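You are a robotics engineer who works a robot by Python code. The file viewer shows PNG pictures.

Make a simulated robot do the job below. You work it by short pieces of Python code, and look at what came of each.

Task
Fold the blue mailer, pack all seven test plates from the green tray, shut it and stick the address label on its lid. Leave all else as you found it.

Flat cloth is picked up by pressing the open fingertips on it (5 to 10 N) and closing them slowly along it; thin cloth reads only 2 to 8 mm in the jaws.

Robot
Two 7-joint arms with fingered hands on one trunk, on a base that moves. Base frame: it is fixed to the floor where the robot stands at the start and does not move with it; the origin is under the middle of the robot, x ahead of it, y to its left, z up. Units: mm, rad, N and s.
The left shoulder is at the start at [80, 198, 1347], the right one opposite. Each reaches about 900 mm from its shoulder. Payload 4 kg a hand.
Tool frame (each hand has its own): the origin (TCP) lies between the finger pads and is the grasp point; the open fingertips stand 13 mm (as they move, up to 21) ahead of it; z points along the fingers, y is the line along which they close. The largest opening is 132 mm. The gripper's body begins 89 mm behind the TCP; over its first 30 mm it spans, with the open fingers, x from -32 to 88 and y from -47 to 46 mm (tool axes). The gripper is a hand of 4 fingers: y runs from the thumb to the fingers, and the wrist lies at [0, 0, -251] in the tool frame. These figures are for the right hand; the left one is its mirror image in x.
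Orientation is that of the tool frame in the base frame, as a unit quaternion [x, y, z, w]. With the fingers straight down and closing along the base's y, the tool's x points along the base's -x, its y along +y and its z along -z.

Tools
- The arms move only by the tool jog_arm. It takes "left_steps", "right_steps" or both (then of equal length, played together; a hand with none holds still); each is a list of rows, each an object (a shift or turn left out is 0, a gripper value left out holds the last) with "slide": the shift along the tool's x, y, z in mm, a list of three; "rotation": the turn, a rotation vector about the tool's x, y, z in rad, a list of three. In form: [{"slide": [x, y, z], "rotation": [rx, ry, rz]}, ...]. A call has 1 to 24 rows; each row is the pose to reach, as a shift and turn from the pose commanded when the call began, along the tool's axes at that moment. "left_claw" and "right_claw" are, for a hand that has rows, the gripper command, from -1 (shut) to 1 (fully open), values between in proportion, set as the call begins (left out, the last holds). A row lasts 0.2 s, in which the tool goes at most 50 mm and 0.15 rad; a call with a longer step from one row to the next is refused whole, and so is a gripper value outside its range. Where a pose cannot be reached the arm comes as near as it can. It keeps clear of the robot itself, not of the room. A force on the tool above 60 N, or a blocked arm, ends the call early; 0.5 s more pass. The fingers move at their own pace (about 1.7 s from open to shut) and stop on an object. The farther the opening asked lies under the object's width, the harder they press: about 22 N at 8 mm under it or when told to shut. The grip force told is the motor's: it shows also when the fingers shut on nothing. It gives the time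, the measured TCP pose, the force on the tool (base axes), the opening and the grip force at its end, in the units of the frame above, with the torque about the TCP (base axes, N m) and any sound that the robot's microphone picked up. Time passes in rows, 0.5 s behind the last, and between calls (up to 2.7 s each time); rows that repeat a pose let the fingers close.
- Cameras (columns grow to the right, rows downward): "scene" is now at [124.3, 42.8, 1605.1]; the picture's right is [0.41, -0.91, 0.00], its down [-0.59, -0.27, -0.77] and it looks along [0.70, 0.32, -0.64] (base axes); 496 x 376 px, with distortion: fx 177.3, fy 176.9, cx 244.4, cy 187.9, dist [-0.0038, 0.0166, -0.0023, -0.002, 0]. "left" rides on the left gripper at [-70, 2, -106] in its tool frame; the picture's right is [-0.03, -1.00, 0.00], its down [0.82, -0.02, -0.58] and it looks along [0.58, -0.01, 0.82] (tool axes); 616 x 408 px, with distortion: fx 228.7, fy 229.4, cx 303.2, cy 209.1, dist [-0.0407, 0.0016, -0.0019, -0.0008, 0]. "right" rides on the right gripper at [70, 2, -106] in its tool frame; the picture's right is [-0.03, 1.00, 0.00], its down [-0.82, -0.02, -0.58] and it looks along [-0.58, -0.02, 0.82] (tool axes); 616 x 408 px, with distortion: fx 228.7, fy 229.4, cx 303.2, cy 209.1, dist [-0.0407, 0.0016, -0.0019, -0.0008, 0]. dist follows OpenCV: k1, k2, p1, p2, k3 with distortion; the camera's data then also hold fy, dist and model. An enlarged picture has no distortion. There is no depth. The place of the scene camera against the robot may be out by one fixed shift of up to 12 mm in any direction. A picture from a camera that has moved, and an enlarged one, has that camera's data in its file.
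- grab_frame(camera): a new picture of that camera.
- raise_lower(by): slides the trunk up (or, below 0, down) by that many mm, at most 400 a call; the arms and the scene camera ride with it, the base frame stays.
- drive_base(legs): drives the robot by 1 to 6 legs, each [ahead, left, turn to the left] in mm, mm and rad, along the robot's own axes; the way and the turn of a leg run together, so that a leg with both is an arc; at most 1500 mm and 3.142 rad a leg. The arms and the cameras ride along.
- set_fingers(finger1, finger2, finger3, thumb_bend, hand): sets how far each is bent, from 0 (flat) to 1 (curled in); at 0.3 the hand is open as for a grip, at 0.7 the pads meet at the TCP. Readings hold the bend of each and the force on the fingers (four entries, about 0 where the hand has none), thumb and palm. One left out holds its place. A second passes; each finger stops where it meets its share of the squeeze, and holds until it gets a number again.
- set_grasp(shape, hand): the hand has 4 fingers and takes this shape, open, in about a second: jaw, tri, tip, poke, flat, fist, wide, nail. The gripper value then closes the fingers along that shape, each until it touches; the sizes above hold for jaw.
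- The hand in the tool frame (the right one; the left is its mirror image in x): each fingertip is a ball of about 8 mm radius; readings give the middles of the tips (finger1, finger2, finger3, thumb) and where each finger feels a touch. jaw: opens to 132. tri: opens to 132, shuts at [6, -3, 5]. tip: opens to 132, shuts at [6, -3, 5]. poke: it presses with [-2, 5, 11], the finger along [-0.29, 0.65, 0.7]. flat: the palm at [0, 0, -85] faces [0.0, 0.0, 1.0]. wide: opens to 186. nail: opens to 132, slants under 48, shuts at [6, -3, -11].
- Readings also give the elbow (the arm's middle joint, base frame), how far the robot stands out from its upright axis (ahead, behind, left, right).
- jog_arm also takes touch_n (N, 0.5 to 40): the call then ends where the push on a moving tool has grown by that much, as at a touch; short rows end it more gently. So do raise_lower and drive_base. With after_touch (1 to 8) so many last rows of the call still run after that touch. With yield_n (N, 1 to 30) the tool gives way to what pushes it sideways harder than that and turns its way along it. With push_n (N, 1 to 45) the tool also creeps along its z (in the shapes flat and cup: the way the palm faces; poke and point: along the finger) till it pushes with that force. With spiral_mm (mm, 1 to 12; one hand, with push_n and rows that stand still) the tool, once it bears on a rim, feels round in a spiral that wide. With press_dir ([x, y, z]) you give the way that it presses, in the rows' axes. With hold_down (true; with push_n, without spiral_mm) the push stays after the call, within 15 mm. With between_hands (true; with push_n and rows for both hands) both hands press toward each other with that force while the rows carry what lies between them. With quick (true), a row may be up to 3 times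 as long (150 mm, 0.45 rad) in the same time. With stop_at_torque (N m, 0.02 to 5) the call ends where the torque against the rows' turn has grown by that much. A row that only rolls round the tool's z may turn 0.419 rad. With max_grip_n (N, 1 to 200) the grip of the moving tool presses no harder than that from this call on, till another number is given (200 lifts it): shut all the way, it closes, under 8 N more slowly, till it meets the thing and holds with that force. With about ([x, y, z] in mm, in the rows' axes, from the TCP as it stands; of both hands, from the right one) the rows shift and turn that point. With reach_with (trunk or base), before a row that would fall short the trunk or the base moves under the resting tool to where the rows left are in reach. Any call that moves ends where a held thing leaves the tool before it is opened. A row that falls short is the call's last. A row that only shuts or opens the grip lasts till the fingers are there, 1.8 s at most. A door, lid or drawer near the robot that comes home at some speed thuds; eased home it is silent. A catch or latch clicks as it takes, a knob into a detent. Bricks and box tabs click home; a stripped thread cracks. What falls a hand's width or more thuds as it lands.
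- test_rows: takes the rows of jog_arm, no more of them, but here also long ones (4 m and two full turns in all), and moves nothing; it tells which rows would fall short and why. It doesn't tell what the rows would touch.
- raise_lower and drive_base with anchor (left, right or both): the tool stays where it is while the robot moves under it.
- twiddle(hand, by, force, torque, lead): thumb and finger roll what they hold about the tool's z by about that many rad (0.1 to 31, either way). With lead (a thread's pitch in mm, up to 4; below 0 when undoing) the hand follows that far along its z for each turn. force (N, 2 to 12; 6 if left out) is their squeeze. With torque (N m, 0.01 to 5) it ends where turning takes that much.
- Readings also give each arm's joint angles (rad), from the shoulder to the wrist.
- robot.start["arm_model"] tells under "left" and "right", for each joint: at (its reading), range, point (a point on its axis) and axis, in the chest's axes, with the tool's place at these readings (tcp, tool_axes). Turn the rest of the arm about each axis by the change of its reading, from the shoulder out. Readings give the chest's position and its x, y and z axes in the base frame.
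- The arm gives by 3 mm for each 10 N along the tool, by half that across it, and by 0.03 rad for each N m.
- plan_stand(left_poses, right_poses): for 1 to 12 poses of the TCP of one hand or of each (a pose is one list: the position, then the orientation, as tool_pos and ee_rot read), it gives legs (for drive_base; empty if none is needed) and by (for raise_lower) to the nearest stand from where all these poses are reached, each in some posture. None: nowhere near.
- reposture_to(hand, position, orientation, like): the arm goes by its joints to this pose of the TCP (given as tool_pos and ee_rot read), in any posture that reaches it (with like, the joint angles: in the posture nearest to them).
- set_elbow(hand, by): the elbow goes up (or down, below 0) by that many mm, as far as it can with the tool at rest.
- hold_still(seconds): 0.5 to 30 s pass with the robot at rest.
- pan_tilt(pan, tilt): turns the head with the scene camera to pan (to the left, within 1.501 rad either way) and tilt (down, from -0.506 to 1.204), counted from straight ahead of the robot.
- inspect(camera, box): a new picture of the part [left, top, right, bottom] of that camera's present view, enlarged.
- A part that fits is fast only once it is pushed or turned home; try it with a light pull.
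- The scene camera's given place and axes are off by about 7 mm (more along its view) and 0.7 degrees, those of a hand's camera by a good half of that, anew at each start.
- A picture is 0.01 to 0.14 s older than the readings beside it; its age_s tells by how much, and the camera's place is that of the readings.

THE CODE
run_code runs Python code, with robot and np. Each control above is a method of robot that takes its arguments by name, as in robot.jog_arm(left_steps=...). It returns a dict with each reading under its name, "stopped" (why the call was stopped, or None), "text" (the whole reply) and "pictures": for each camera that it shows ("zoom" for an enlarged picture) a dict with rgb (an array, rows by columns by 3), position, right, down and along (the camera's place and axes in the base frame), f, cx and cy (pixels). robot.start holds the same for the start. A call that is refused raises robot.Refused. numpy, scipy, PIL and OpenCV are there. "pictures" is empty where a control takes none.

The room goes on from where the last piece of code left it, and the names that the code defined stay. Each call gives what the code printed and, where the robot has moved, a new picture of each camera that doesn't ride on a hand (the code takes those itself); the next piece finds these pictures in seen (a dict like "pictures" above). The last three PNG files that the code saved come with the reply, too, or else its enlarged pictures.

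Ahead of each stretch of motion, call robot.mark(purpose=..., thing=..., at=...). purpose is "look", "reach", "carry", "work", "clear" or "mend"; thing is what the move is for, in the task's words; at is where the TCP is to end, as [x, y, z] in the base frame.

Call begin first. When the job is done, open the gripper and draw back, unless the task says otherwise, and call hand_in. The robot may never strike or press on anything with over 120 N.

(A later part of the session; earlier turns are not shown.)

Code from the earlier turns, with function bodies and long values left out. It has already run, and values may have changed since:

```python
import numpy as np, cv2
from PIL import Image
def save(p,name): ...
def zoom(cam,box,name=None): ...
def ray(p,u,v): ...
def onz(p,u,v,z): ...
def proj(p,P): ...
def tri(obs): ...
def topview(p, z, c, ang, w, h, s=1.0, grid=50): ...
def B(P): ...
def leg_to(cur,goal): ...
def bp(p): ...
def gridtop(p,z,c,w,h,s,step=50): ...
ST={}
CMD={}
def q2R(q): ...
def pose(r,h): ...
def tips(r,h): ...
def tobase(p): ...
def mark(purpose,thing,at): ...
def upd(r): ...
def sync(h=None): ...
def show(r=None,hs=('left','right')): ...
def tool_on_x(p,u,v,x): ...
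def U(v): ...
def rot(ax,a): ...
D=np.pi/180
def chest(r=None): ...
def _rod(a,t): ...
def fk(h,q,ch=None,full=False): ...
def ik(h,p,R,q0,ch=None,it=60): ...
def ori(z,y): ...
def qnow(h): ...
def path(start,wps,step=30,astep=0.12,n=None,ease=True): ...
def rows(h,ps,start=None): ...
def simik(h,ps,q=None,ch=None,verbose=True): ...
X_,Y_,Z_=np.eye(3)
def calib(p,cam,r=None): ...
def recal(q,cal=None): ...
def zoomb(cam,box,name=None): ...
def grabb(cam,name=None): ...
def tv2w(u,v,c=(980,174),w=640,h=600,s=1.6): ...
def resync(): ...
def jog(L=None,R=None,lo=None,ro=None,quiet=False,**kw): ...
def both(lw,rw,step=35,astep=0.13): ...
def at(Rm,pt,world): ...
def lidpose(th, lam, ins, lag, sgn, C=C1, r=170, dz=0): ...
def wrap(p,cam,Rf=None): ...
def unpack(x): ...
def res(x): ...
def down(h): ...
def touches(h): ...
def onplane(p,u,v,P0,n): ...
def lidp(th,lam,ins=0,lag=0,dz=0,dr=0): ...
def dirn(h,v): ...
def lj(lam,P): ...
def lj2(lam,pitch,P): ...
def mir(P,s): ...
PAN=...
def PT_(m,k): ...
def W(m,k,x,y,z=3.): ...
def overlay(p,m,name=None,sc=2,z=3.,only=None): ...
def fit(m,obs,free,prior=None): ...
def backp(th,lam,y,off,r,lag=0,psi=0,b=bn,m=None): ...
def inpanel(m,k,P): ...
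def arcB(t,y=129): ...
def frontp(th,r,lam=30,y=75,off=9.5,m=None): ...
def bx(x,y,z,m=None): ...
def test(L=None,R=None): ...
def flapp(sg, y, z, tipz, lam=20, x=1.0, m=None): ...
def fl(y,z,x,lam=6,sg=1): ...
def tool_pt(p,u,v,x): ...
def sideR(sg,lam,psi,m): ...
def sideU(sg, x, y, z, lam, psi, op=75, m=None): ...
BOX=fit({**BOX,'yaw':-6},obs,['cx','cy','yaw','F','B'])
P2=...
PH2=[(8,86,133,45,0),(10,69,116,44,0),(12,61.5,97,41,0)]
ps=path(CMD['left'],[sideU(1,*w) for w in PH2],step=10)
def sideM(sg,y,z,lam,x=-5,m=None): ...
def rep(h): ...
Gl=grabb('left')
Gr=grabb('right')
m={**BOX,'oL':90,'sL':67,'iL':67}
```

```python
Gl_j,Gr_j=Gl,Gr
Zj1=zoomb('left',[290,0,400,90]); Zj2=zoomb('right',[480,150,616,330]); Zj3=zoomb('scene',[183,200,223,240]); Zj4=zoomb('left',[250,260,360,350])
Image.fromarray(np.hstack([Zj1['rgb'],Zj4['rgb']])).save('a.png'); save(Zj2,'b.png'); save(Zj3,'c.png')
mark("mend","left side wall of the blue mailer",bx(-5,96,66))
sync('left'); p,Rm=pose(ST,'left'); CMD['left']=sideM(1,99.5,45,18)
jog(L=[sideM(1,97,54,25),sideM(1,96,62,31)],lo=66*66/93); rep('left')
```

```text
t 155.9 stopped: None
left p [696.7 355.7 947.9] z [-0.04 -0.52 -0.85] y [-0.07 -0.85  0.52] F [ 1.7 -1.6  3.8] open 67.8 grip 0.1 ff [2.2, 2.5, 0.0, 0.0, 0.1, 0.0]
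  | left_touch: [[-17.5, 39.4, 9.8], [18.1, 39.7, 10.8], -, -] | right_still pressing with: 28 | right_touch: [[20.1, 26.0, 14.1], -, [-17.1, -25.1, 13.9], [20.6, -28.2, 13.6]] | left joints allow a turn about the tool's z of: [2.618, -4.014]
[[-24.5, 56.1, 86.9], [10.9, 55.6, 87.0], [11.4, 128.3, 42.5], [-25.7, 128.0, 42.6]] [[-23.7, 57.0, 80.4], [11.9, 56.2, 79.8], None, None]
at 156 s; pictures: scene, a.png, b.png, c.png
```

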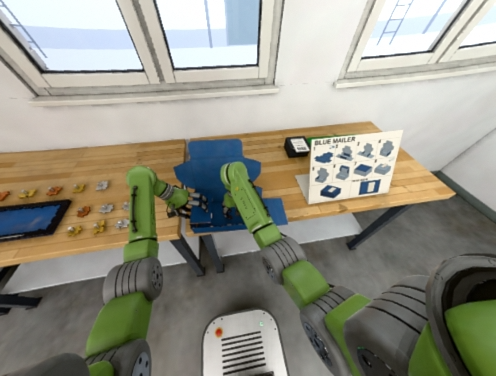

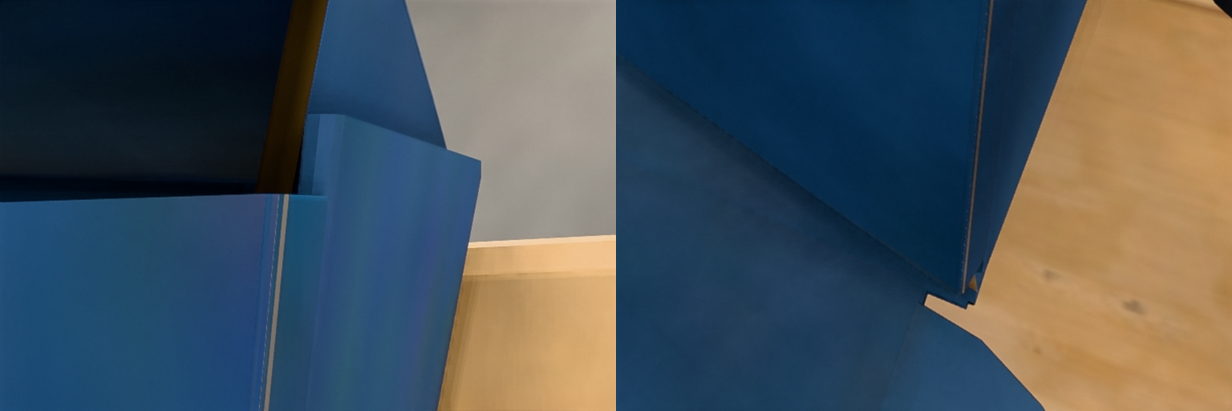

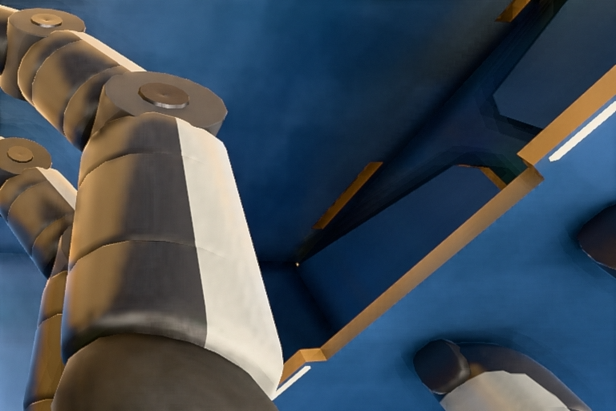

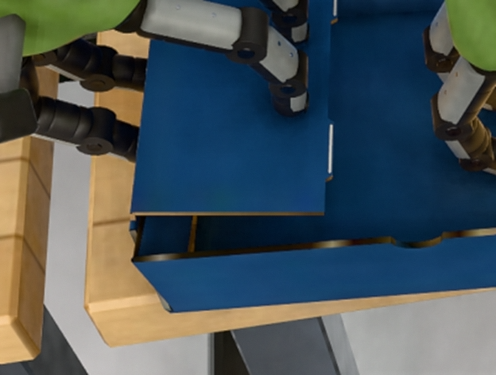

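```python
def yawed(P,ang,about):
    Rz=rot(Z_,ang*D); return (about+Rz@(P[0]-about),Rz@P[1])
def wideR(y,z,x,yaw=0,lam=12):
    P=flapp(-1,y,z,-12,lam=lam,x=x); return yawed(P,yaw,bx(x,-y,z))
g=wideR(232,70,12,yaw=20)
print([inpanel(BOX,'base',g[0]+g[1]@np.array(t)).tolist() for t in ([-18,-101,-12],[-18,101,-12],[18,-101,-12])])
p,Rm=pose(ST,'right'); CMD['right']=(p-[0,0,8],Rm)
rw=[(p+[0,0,25],Rm),(bx(0,-125,55),rot(Z_,35*D)@Rm),g]
Rp=path(CMD['right'],rw,step=30,astep=0.14)
if test(R=Rp+[wideR(200,62,12,yaw=20),wideR(160,62,0)]):
    mark("mend","front and back walls of the blue mailer",wideR(158,62,0)[0])
    jog(L=[sideM(1,96.5,65,33)],R=Rp,ro=100)
    upd(robot.set_grasp(shape='wide',hand='right')); rep('right'); rep('left')
    Gr=grabb('right','a.png'); Gl=grabb('left','b.png'); Zs=zoomb('scene',[140,125,310,255],'c.png')
```

```text
[[94.9, -164.4, 77.5], [-95.0, -233.5, 77.5], [106.9, -197.5, 70.0]]
every row is in reach
t 159.6 stopped: None
left p [698.9 363.3 946.7] z [-0.04 -0.55 -0.84] y [-0.07 -0.83  0.55] F [0.2 0.7 1.5] open 66.4 grip 0.1 ff [1.1, 0.7, 0.0, 0.0, 0.0, 0.0]
right p [680.2  44.9 936. ] z [-0.06  0.2  -0.98] y [-0.96 -0.27  0.01] F [0.8 0.7 0. ] open 100.4 grip 0.0 ff [0.0, 0.1, 0.0, 0.1, 0.0, 0.0]
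  | left_touch: [[-18.0, 36.0, 10.3], [18.6, 35.8, 9.0], -, -] | left joints allow a turn about the tool's z of: [2.618, -4.014] | right joints allow a turn about the tool's z of: [4.538, -1.92]
[[-87.7, -269.5, 65.0], [-100.0, -236.4, 72.0], [90.4, -166.4, 70.8], [98.6, -200.0, 61.3]] [None, None, [100.1, -165.9, 67.0], None]
[[-23.0, 66.8, 85.1], [12.7, 66.4, 85.4], [13.2, 135.3, 39.5], [-24.2, 134.9, 40.4]] [[-22.5, 66.9, 78.2], [12.8, 68.4, 78.2], None, None]
at 161 s; pictures: scene, a.png, b.png, c.png
```

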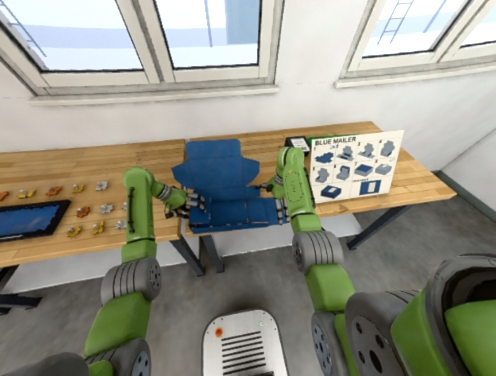

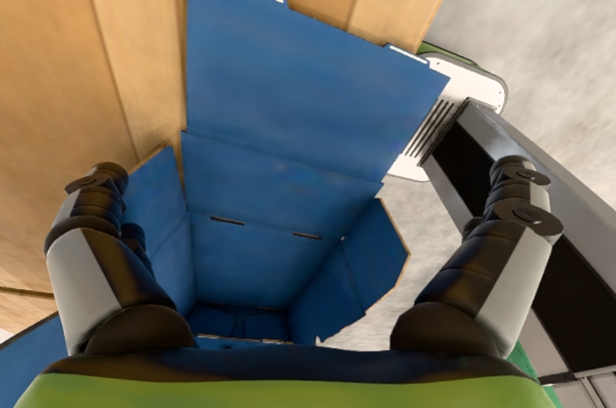

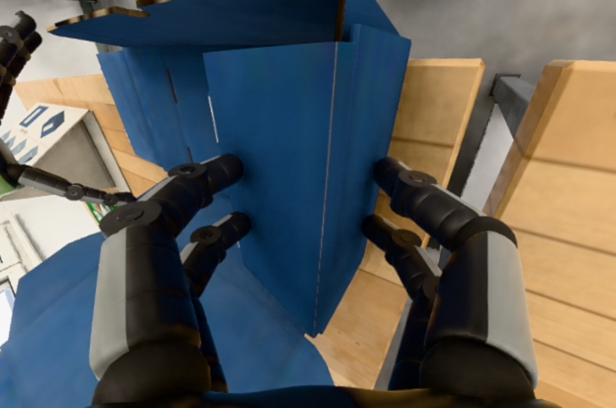

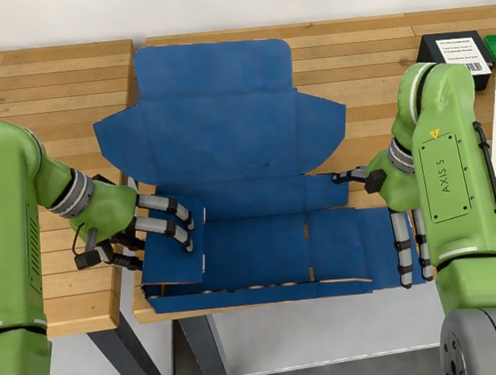

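```python
obs=[(Gr,'base',(57.4,-114.2),(212,218)),(Gr,'base',(25.7,-114.2),(245,223)),(Gr,'base',(-25.7,-114.2),(293,235)),(Gr,'base',(-57.4,-114.2),(322,239)),(Gr,'iR',(-73.6,-286.5),(450,79)),(Gr,'ffR',(-141.5,-191.5),(409,255)),(Gr,'ffR',(-154.3,-167),(394,290)),(Gr,'F',(-159.8,-117.5),(364,315)),(Gr,'bfR',(82.5,-191.5),(170,148)),
(Zs,'wL',(282,180.3),(93,125)),(Zs,'wR',(282,-180.3),(345,105)),(Zs,'F',(-159.8,117.5,1.5),(147,298)),(Zs,'iL',(-73.6,286.5),(202,281)),(Zs,'iL',(73.6,286.5),(204,198)),(Gl,'iL',(-73.6,286.5,0),(203,53)),(Gl,'iL',(-76.5,208,0),(335,41)),(Gl,'oL',(-79.5,120,0),(411,40))]
BOX=fit({**BOX,'oL':90,'sL':20,'iL':85},obs,['cx','cy','yaw','F','B','lid','bfR','ffR','oL','sL','iL'])
rep('right'); rep('left'); overlay(Gl,BOX,'a.png',z=0)
```

```text
{'cx': 695.8, 'cy': 264.1, 'yaw': -3.5, 'F': 81.0, 'B': 86.4, 'lid': -19.5, 'bfR': -7.6, 'ffR': -2.2, 'oL': 86.8, 'sL': 33.5, 'iL': 71.6} res [0, 1, -1, 2, 0, -1, -1, 0, 0, 1, -1, -1, 1, -5, -1, 0, 0, -4, 0, 0, 0, 1, -2, 1, -1, 3, -1, 1, -1, -1, 0, 0, 0, 2]
[[-92.5, -272.2, 65.0], [-104.3, -238.9, 72.0], [87.4, -172.3, 70.8], [95.0, -206.1, 61.3]] [None, None, [97.1, -172.0, 67.0], None]
[[-21.9, 62.9, 85.1], [13.8, 61.9, 85.4], [15.5, 130.7, 39.5], [-21.9, 131.0, 40.4]] [[-21.3, 63.0, 78.2], [14.0, 63.8, 78.2], None, None]
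at 161 s; pictures: a.png
```

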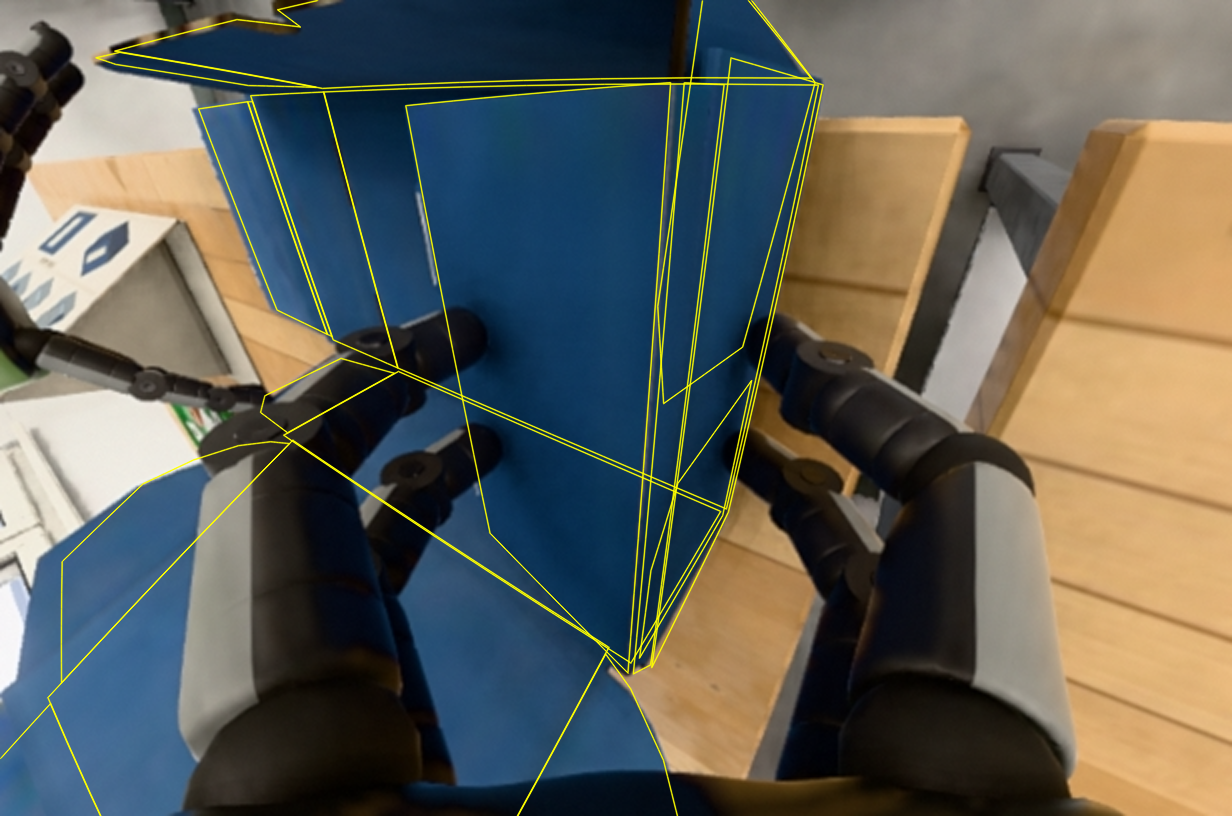

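```python
Za_=zoomb('scene',[215,170,285,235]); Zb_=zoomb('left',[250,280,370,370]); Zc_=zoomb('right',[170,270,350,360])
overlay(Za_,BOX,'a.png'); overlay(Zb_,BOX,'b.png'); save(Zc_,'c.png')
```

```text
at 161 s; pictures: a.png, b.png, c.png
```

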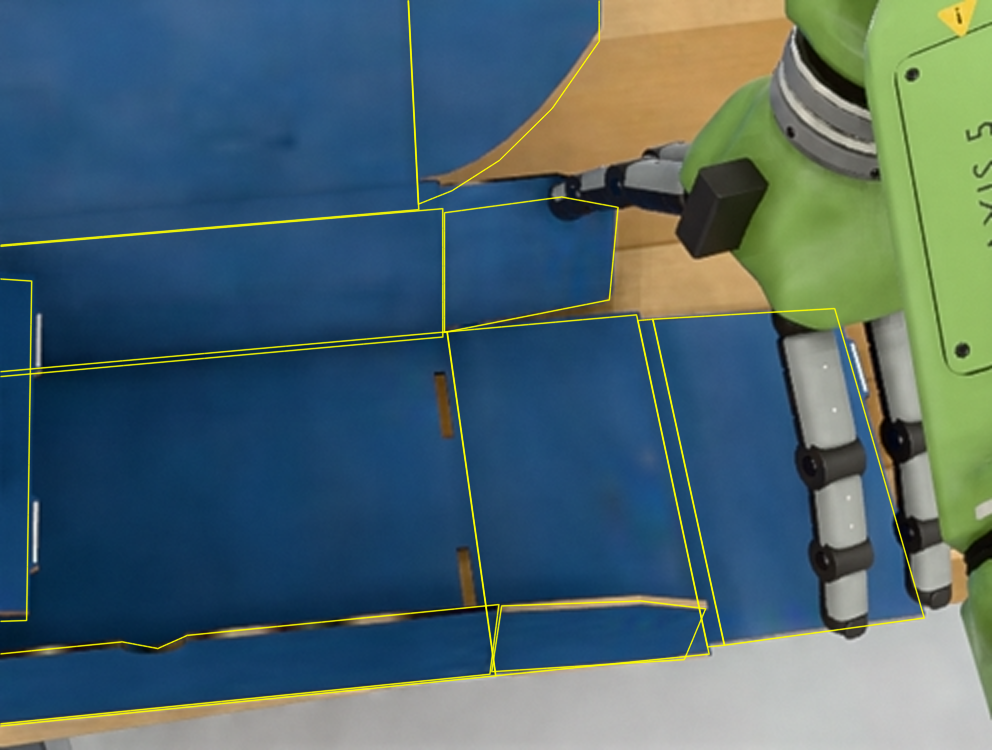

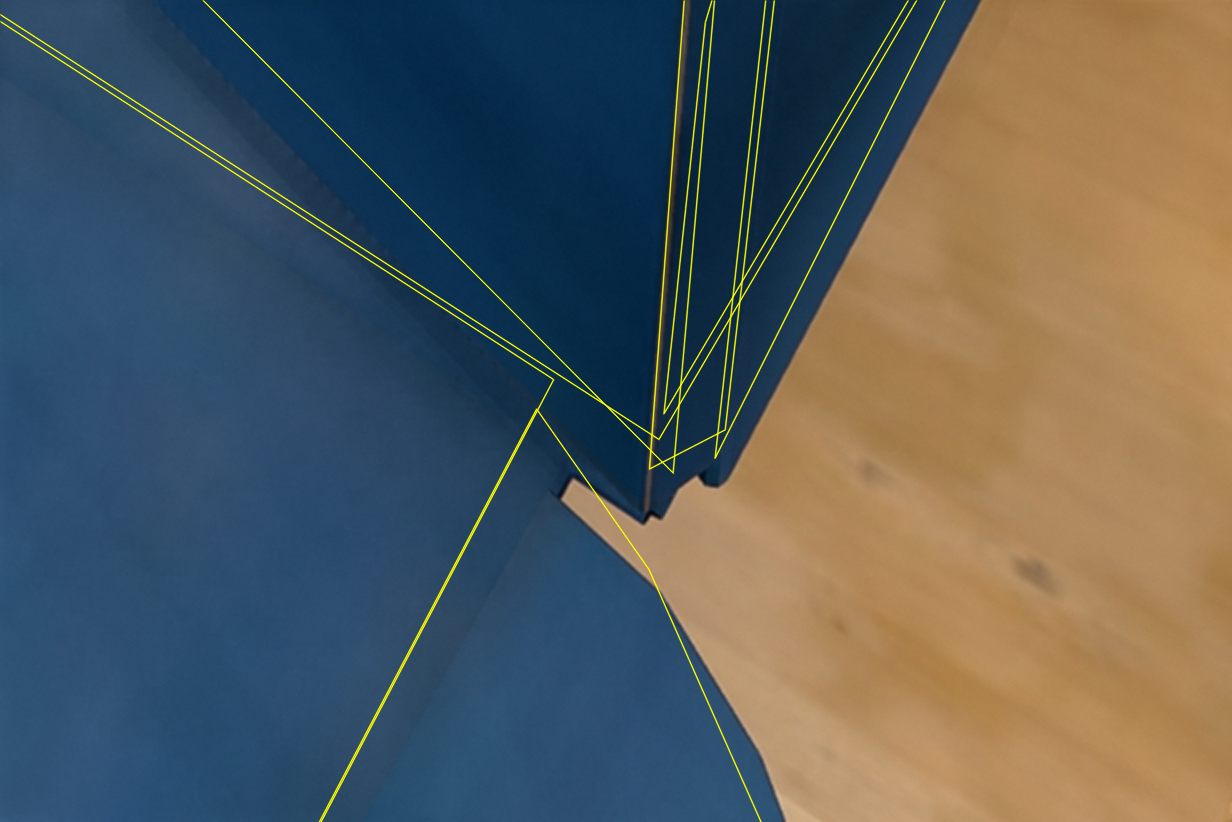

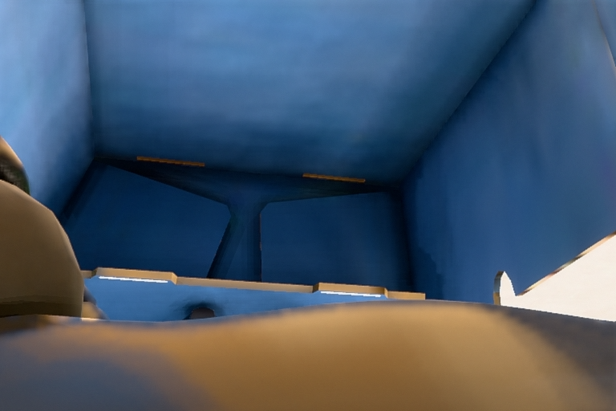

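```python
BOX.update(B=72.,lid=-1.,bfR=-2.,ffR=0.)
Rb,_=PT_(BOX,'base'); Rt=Rb@rot(Y_,-19*D)@ori(-Z_,-X_)
farlead=np.array([-18,-74,5.])
def hookR(x,y,z): return at(Rt,farlead,bx(x,y,z))
sync('right'); p,Rm=CMD['right']
rw=[(p+[-2,-42,0],Rm),hookR(128,-212,70),hookR(129,-180,64),hookR(128,-152,62)]
for w in rw: print([inpanel(BOX,'base',w[0]+w[1]@np.array(t)).tolist() for t in ([-18,-74,5],[-18,74,5],[18,74,5])],(w[0]-251*w[1][:,2]).round(),(w[0]+w[1]@[88,0,-106]).round())
Rp=[(p+[0,-18,0],Rm)]+path((p+[0,-18,0],Rm),rw,step=16,astep=0.12); print(len(Rp)); test(R=Rp)
```

```text
[[61.8, -219.7, 54.3], [-78.0, -268.3, 55.2], [-66.5, -301.6, 47.9]] [ 693.  -46. 1182.] [ 708. -100. 1022.]
[[128.0, -212.0, 70.0], [-11.9, -212.0, 21.8], [-11.9, -248.0, 21.8]] [ 657.   36. 1168.] [ 698.  -55. 1031.]
[[129.0, -180.0, 64.0], [-10.9, -180.0, 15.8], [-10.9, -216.0, 15.8]] [ 660.   68. 1162.] [ 701.  -23. 1025.]
[[128.0, -152.0, 62.0], [-11.9, -152.0, 13.8], [-11.9, -188.0, 13.8]] [ 660.   96. 1160.] [ 702.    5. 1023.]
12
every row is in reach
at 161 s; pictures: scene
```

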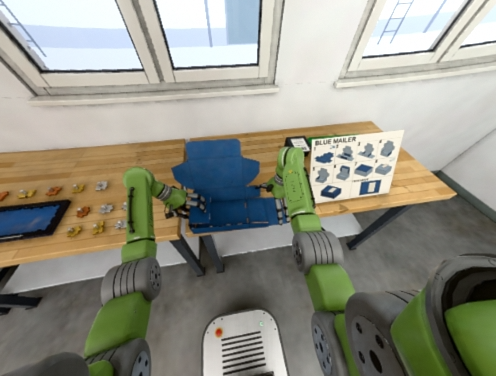

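```python
mark("mend","back wall of the blue mailer",rw[-1][0])
jog(R=Rp,ro=132*66/93); rep('right')
p,Rm=CMD['right']
jog(R=[(p-[0,0,2],Rm)]*3,push_n=8,press_dir=down('right'),quiet=True)
p,Rm=CMD['right']
jog(R=[(p+[-1.5*i,0,-1.7*i],Rm) for i in range(1,5)]+[(p+[-6,0,-8],Rm)]*2,ro=74*66/93); rep('right'); rep('left')
Gr=grabb('right','a.png'); Gl=grabb('left','b.png'); Zs=zoomb('scene',[140,125,310,255],'c.png')
```

```text
t 163.5 stopped: None
right p [741.7  91.  921.9] z [ 0.32 -0.02 -0.95] y [-0.94  0.06 -0.32] F [ 0.2 -1.1  0.7] open 131.3 grip 0.1 ff [0.1, 0.0, 0.1, 0.0, 0.0, 0.1]
  | left_touch: [[-18.9, 35.7, 9.4], [17.2, 36.0, 9.7], [18.9, -35.9, 8.8], -] | right joints allow a turn about the tool's z of: [3.491, -2.618]
[[-11.1, -187.3, 14.1], [-11.6, -151.5, 12.9], [129.3, -152.5, 62.6], [127.9, -189.2, 61.4]] []
t 166.3 stopped: None
right p [736.8  91.  905.1] z [ 0.32 -0.02 -0.95] y [-0.95  0.06 -0.32] F [ 1.  -0.6  2.8] open 60.5 grip 20.5 ff [0.0, 0.0, 1.7, 0.1, 0.0, 0.0]
  | left_touch: [[-18.5, 35.0, 9.8], -, [18.8, -34.9, 8.9], -] | right_touch: [-, -, [-21.0, -42.1, -41.1], -] | right joints allow a turn about the tool's z of: [3.491, -2.618]
[[34.9, -188.9, 19.0], [37.1, -152.0, 21.4], [89.9, -152.2, 27.6], [86.0, -188.8, 30.3]] [None, None, [78.2, -149.3, 77.7], None]
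[[-21.0, 61.5, 84.1], [14.7, 60.5, 84.3], [15.8, 129.4, 38.7], [-21.0, 129.8, 39.5]] [[-21.2, 63.4, 76.6], None, [17.1, 121.8, 39.3], None]
at 167 s; pictures: scene, a.png, b.png, c.png
```

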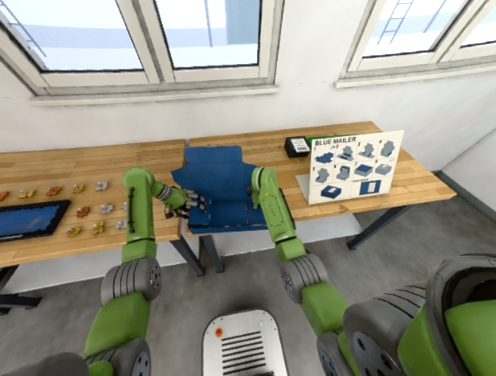

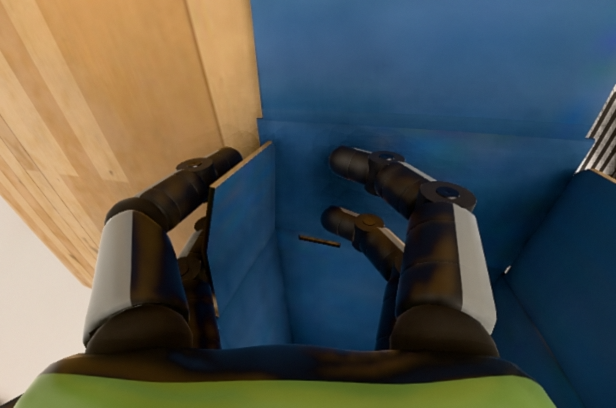

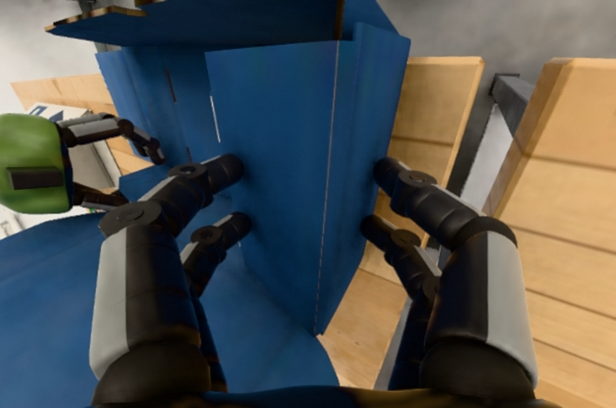

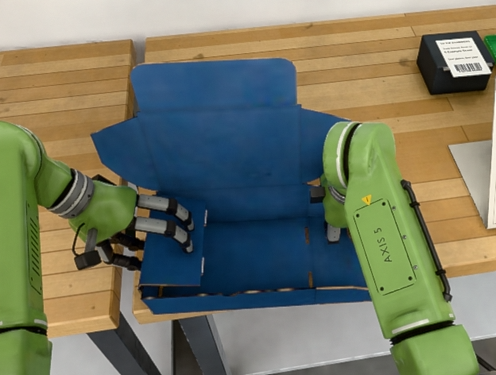

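```python
import inspect as _i
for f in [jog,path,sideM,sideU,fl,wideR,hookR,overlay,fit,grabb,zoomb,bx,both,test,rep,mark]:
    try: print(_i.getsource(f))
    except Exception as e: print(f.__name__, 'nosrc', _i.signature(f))
print(BOX)
rep('left'); rep('right')
Gl=grabb('left','Gl'); Gr=grabb('right','Gr'); Zs=zoomb('scene',[140,125,310,255],'Zs')
import time; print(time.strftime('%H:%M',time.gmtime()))
```

```text
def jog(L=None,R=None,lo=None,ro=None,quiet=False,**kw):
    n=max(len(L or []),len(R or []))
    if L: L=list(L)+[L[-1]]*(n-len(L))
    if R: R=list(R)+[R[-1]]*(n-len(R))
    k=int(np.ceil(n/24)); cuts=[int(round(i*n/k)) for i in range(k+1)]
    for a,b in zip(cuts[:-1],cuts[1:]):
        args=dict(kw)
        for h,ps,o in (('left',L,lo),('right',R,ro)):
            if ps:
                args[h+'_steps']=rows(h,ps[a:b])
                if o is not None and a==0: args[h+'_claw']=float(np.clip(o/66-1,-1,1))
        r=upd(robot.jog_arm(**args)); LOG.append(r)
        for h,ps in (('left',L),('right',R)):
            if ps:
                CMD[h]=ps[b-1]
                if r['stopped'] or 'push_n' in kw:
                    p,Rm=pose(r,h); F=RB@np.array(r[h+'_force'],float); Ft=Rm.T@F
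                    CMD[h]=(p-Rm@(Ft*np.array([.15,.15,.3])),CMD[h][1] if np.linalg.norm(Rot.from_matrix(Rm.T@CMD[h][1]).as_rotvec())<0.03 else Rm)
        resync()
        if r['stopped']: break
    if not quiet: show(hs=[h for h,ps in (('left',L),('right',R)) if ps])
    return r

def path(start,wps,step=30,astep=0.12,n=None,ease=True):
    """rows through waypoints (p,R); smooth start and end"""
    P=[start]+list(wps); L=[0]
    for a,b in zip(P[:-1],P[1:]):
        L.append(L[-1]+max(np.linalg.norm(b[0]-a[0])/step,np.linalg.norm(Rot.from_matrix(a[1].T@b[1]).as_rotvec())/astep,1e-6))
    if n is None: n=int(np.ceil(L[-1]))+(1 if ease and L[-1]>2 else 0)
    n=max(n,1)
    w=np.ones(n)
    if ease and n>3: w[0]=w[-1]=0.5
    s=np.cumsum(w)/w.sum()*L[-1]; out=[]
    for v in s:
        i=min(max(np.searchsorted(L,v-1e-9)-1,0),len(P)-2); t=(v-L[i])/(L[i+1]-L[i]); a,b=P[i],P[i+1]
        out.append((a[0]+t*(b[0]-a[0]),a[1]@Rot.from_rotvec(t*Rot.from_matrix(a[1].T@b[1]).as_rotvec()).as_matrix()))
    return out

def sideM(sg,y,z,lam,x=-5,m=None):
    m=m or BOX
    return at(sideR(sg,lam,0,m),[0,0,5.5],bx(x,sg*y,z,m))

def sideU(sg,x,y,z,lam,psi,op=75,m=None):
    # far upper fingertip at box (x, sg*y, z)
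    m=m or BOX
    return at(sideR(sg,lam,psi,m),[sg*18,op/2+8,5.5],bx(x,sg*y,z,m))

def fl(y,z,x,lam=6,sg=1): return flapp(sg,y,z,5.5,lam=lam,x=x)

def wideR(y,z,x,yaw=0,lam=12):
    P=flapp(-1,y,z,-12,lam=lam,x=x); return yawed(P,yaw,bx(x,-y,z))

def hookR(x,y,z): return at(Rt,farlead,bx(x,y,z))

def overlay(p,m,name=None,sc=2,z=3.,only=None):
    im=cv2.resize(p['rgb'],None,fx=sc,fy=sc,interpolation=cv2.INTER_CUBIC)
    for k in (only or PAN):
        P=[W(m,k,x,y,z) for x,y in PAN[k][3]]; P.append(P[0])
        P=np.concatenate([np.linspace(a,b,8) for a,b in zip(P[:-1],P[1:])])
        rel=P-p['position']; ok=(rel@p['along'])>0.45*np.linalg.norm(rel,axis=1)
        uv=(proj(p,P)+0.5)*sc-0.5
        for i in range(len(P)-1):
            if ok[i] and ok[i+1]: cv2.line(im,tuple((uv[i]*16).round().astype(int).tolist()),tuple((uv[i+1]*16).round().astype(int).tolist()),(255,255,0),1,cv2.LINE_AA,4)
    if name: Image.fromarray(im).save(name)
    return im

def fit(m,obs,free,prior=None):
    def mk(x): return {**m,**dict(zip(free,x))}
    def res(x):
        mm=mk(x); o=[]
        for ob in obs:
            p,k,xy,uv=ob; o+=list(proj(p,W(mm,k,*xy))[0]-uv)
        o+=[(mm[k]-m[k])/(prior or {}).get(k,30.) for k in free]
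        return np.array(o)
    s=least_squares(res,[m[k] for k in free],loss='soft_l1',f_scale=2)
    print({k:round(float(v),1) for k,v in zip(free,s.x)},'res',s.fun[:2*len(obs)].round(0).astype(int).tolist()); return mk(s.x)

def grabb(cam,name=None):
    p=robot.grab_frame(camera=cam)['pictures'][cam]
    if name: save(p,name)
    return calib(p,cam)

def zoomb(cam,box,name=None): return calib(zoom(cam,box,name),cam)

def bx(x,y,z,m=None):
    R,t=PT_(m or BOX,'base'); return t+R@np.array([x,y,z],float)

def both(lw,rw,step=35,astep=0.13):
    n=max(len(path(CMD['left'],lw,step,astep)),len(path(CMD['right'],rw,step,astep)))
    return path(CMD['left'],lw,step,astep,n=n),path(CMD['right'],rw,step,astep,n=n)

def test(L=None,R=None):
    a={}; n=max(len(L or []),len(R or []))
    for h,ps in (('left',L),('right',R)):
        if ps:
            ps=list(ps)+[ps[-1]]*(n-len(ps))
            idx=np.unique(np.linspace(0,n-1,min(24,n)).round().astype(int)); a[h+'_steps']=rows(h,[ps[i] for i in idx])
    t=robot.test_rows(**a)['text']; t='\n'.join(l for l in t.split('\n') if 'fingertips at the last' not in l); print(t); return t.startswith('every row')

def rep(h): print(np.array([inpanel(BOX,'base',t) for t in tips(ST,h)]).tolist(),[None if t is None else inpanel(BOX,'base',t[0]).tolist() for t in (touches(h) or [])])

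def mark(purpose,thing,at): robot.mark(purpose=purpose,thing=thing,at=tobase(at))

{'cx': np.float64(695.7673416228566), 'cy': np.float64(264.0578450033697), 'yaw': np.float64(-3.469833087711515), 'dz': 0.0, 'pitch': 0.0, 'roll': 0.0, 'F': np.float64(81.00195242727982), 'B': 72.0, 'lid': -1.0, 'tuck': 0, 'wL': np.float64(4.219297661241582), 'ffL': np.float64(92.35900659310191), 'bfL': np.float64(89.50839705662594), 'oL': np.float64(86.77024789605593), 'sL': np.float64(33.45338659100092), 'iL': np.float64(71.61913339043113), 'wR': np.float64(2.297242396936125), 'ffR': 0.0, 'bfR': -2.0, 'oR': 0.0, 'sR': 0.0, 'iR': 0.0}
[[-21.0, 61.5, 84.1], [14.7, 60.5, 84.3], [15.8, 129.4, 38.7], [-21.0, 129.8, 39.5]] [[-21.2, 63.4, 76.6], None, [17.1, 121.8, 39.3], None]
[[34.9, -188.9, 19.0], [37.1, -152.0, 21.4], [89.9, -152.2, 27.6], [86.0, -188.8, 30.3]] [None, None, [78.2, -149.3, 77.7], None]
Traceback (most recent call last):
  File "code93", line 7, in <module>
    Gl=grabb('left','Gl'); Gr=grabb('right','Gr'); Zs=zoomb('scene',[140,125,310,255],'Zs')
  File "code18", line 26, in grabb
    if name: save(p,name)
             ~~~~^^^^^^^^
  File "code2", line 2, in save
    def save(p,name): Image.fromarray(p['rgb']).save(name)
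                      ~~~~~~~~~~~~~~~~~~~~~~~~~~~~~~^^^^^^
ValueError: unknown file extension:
at 167 s; pictures: none, as the robot has not moved
```

```python
print(PAN)
Gl=grabb('left'); Gr=grabb('right'); Zs=zoomb('scene',[140,125,310,255])
overlay(Gl,{**BOX,'B':88},'a.png'); overlay(Gr,{**BOX,'B':88},'b.png'); overlay(Zs,{**BOX,'B':88},'c.png',sc=1)
```

```text
{'base': (None, None, None, [(-79.5, -120), (79.5, -120), (79.5, 120), (-79.5, 120)]), 'F': ('base', (-79.5, 0), (0, 1, 0), [(-79.5, -118), (-159.8, -117.5), (-159.8, -11), (-149, 0), (-159.8, 11), (-159.8, 117.5), (-79.5, 118)]), 'B': ('base', (79.5, 0), (0, -1, 0), [(79.5, -118), (160.5, -118), (160.5, 118), (79.5, 118)]), 'lid': ('B', (160.5, 0), (0, -1, 0), [(160.5, -108.5), (315.5, -108.5), (315.5, 108.5), (160.5, 108.5)]), 'tuck': ('lid', (315.5, 0), (0, -1, 0), [(315.5, -104), (376, -104), (386, -100), (390, -90), (390, 90), (386, 100), (376, 104), (315.5, 104)]), 'wL': ('lid', (0, 108.5), (1, 0, 0), [(163, 108.5), (168, 122), (180, 141), (201, 162), (228, 180.3), (282, 180.3), (308, 108.5)]), 'ffL': ('F', (0, 118.5), (1, 0, 0), [(-82.5, 118.5), (-82.5, 191.5), (-141.5, 191.5), (-154.3, 167), (-158, 118.5)]), 'bfL': ('B', (0, 118.5), (1, 0, 0), [(82.5, 118.5), (82.5, 191.5), (141.5, 191.5), (154.3, 167), (158, 118.5)]), 'oL': ('base', (0, 120), (1, 0, 0), [(-79.5, 120), (79.5, 120), (79.5, 201.5), (-79.5, 201.5)]), 'sL': ('oL', (0, 201.5), (1, 0, 0), [(-76.5, 201.5), (76.5, 201.5), (76.5, 208), (-76.5, 208)]), 'iL': ('sL', (0, 208), (1, 0, 0), [(-76.5, 208), (76.5, 208), (73.6, 286.5), (-73.6, 286.5)]), 'wR': ('lid', (0, -108.5), (-1, 0, 0), [(163, -108.5), (168, -122), (180, -141), (201, -162), (228, -180.3), (282, -180.3), (308, -108.5)]), 'ffR': ('F', (0, -118.5), (-1, 0, 0), [(-82.5, -118.5), (-82.5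, -191.5), (-141.5, -191.5), (-154.3, -167), (-158, -118.5)]), 'bfR': ('B', (0, -118.5), (-1, 0, 0), [(82.5, -118.5), (82.5, -191.5), (141.5, -191.5), (154.3, -167), (158, -118.5)]), 'oR': ('base', (0, -120), (-1, 0, 0), [(-79.5, -120), (79.5, -120), (79.5, -201.5), (-79.5, -201.5)]), 'sR': ('oR', (0, -201.5), (-1, 0, 0), [(-76.5, -201.5), (76.5, -201.5), (76.5, -208), (-76.5, -208)]), 'iR': ('sR', (0, -208), (-1, 0, 0), [(-76.5, -208), (76.5, -208), (73.6, -286.5), (-73.6, -286.5)])}
at 167 s; pictures: a.png, b.png, c.png
```

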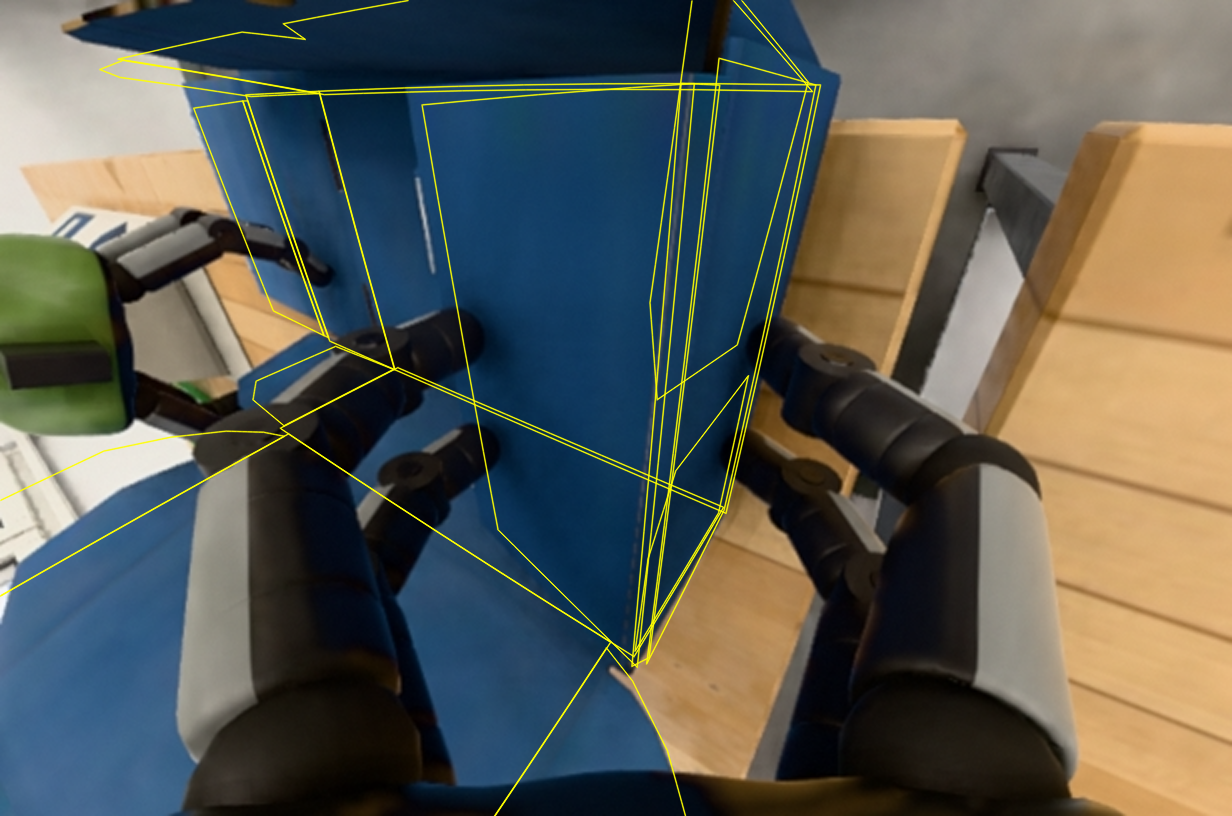

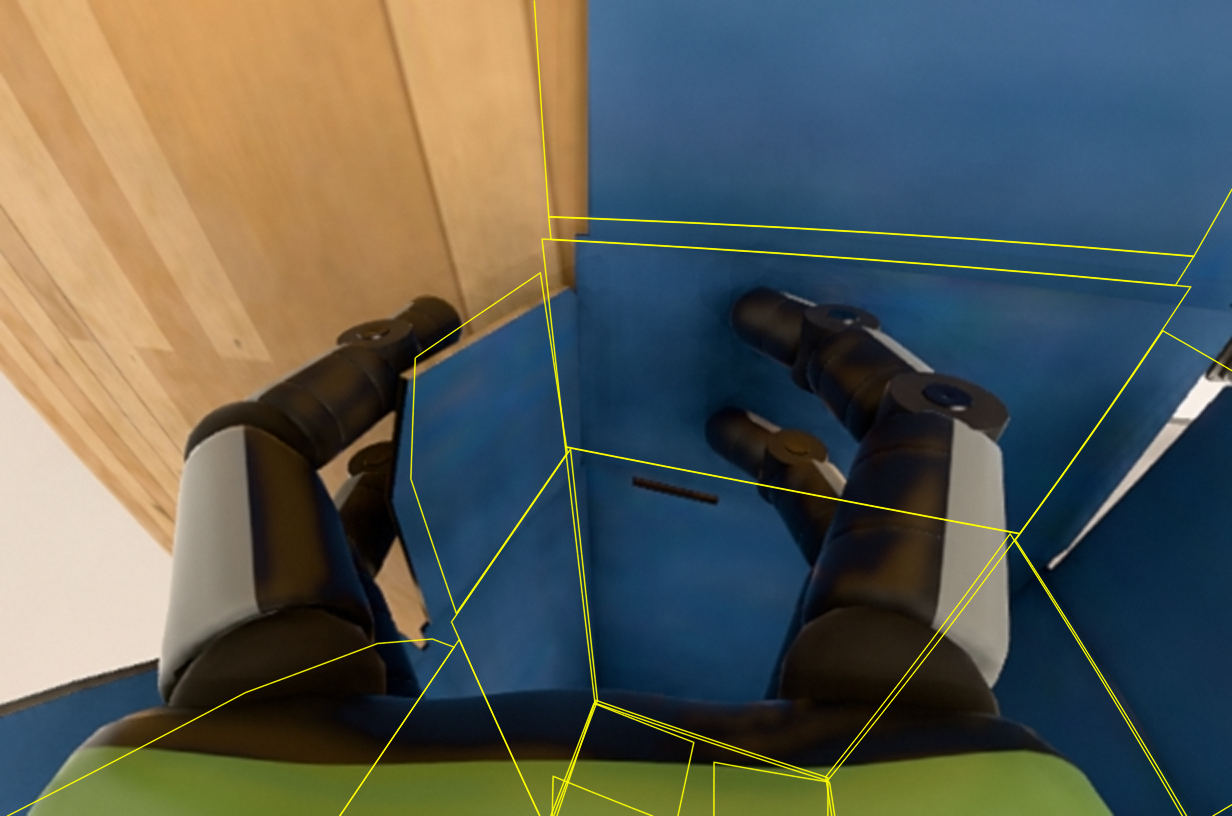

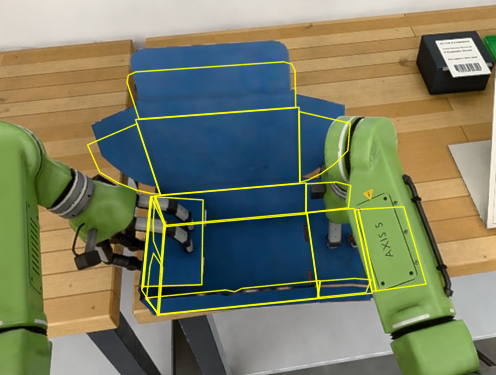

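```python
Z1=zoomb('scene',[160,130,270,212],'a.png'); Z2=zoomb('scene',[165,180,275,262],'b.png')
def up(n,k=2):
    im=Image.open(n); im.resize((im.width*k,im.height*k),Image.BICUBIC).save(n)
up('a.png'); up('b.png')
print(Z1['rgb'].shape)
g=np.clip((Gl['rgb']/255.)**0.6*255,0,255).astype(np.uint8); Image.fromarray(cv2.resize(g,None,fx=2,fy=2,interpolation=cv2.INTER_CUBIC)).save('c.png')
```

```text
(375, 496, 3)
at 167 s; pictures: a.png, b.png, c.png
```

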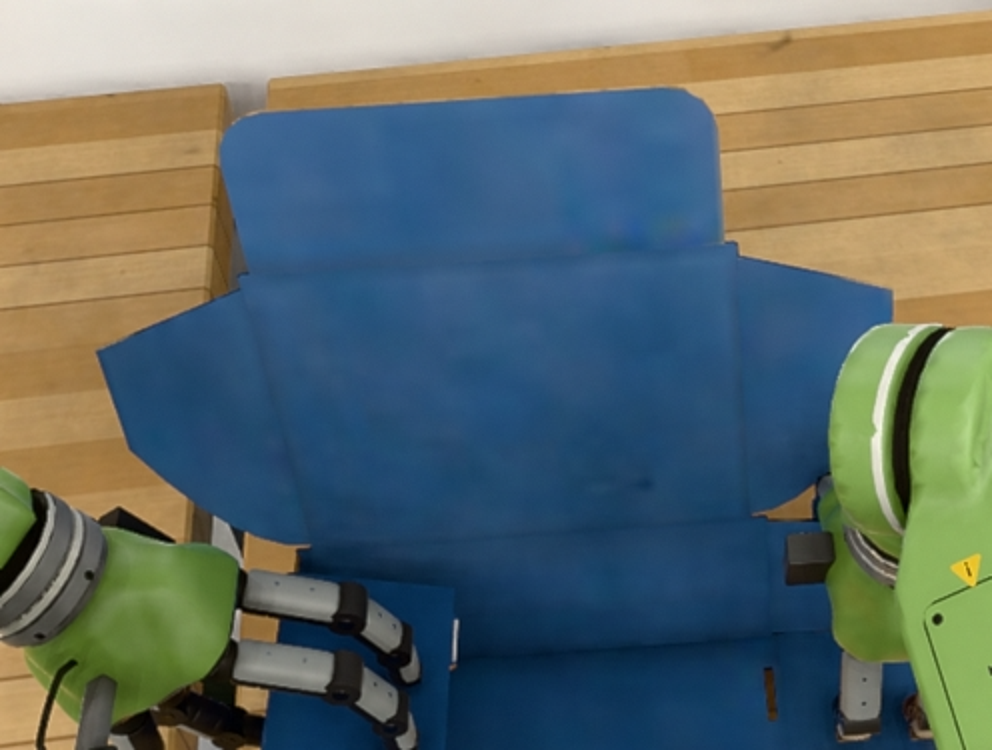

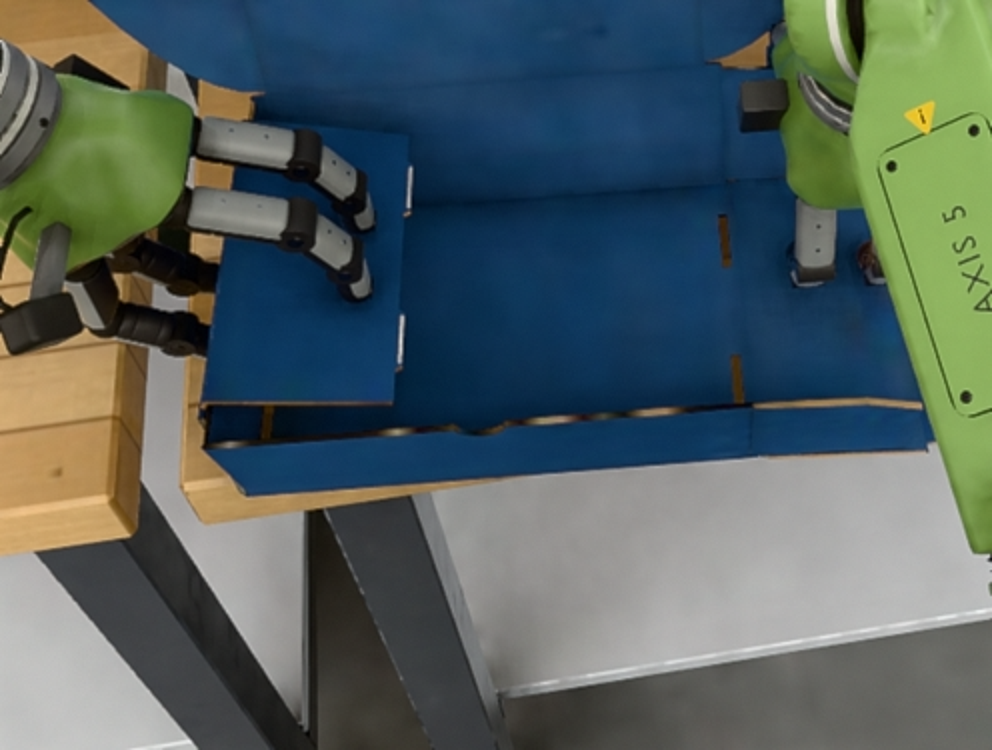

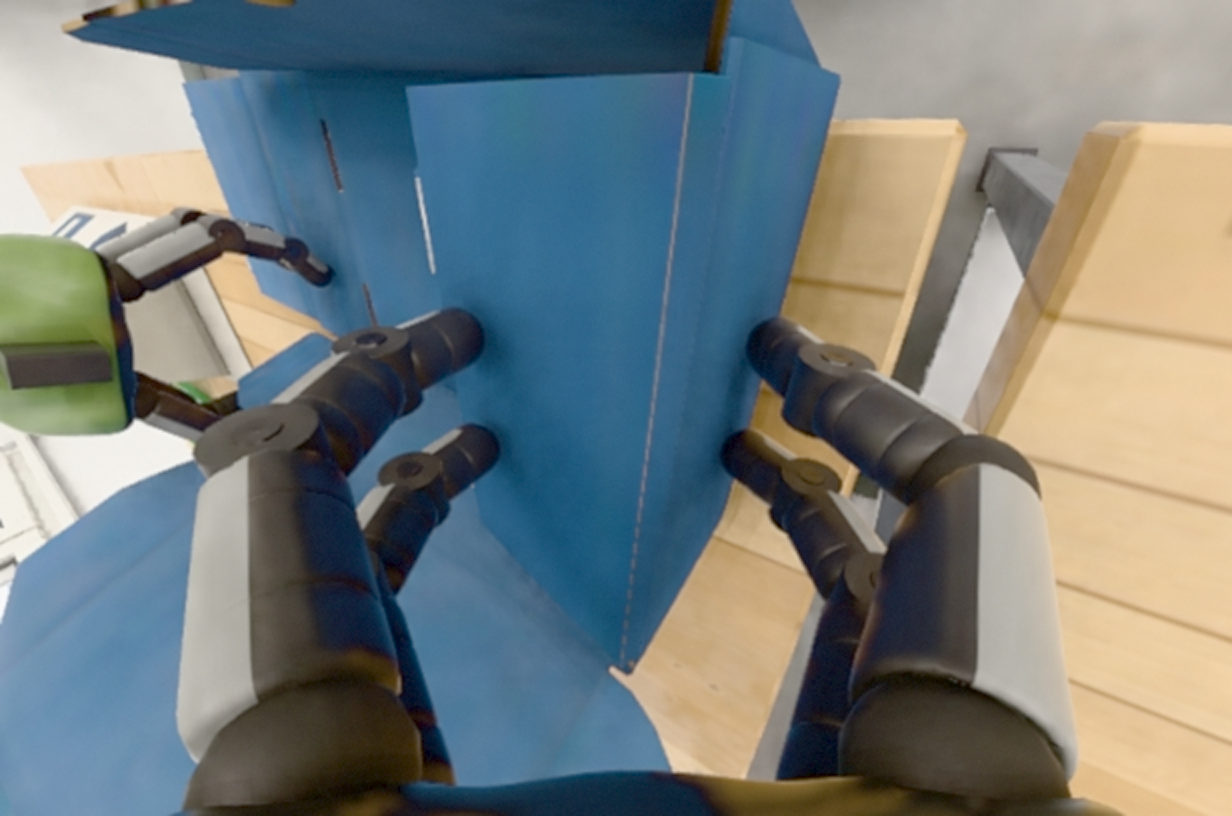

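```python
def h2(u,v): return np.array([u/2-.25,v/2-.25])
obs=[(Z1,'lid',(315.5,108.5),h2(240,276)),(Z1,'lid',(315.5,-108.5),h2(737,243)),(Z1,'wL',(282,180.3),h2(97,352)),(Z1,'wL',(228,180.3),h2(128,449)),(Z1,'wR',(282,-180.3),h2(892,291)),
(Z1,'B',(160.5,118),h2(298,547)),(Z1,'B',(160.5,-118),h2(767,515)),
(Z2,'F',(-159.8,117.5,0),h2(207,447)),(Z2,'base',(-81,121,0),h2(246,495)),(Z2,'F',(-159.8,-117.5,1.5),h2(750,403)),(Z2,'base',(-81,-119,0),h2(752,457)),(Z2,'iL',(-73.6,286.5,0),h2(393,403)),(Z2,'iL',(73.6,286.5,0),h2(409,135)),
(Gl,'iL',(-73.6,286.5,0),h2(407,87)),(Gl,'base',(-79.5,121.5,0),h2(839,75)),(Gl,'iR',(-73.6,-286.5),h2(186,83)),
(Gr,'oR',(79.5,-201.5),h2(577,236)),(Gr,'bfR',(82.5,-191.5),h2(570,290)),(Gr,'bfR',(141.5,-191.5),h2(404,378))]
M=fit({**BOX,'B':84},obs,['cx','cy','yaw','dz','pitch','roll','F','B','lid','wL','wR','oL','iL','bfR'],prior={'dz':1,'pitch':1,'roll':1})
overlay(Gl,M,'a.png'); overlay(Gr,M,'b.png'); overlay(Z2,M,'c.png')
```

```text
{'cx': 691.4, 'cy': 266.9, 'yaw': -5.2, 'dz': 3.8, 'pitch': -0.3, 'roll': -0.7, 'F': 81.8, 'B': 75.4, 'lid': 2.5, 'wL': 1.2, 'wR': -6.1, 'oL': 90.0, 'iL': 70.1, 'bfR': 1.6} res [1, 0, 0, 1, 0, 0, 1, 0, 0, 0, -2, 0, 0, 0, -1, 1, 0, 3, 3, -1, 2, 2, 1, 0, -1, -1, 0, 0, 4, 3, -5, 1, -6, 6, 1, -2, 0, -2]
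at 167 s; pictures: a.png, b.png, c.png
```

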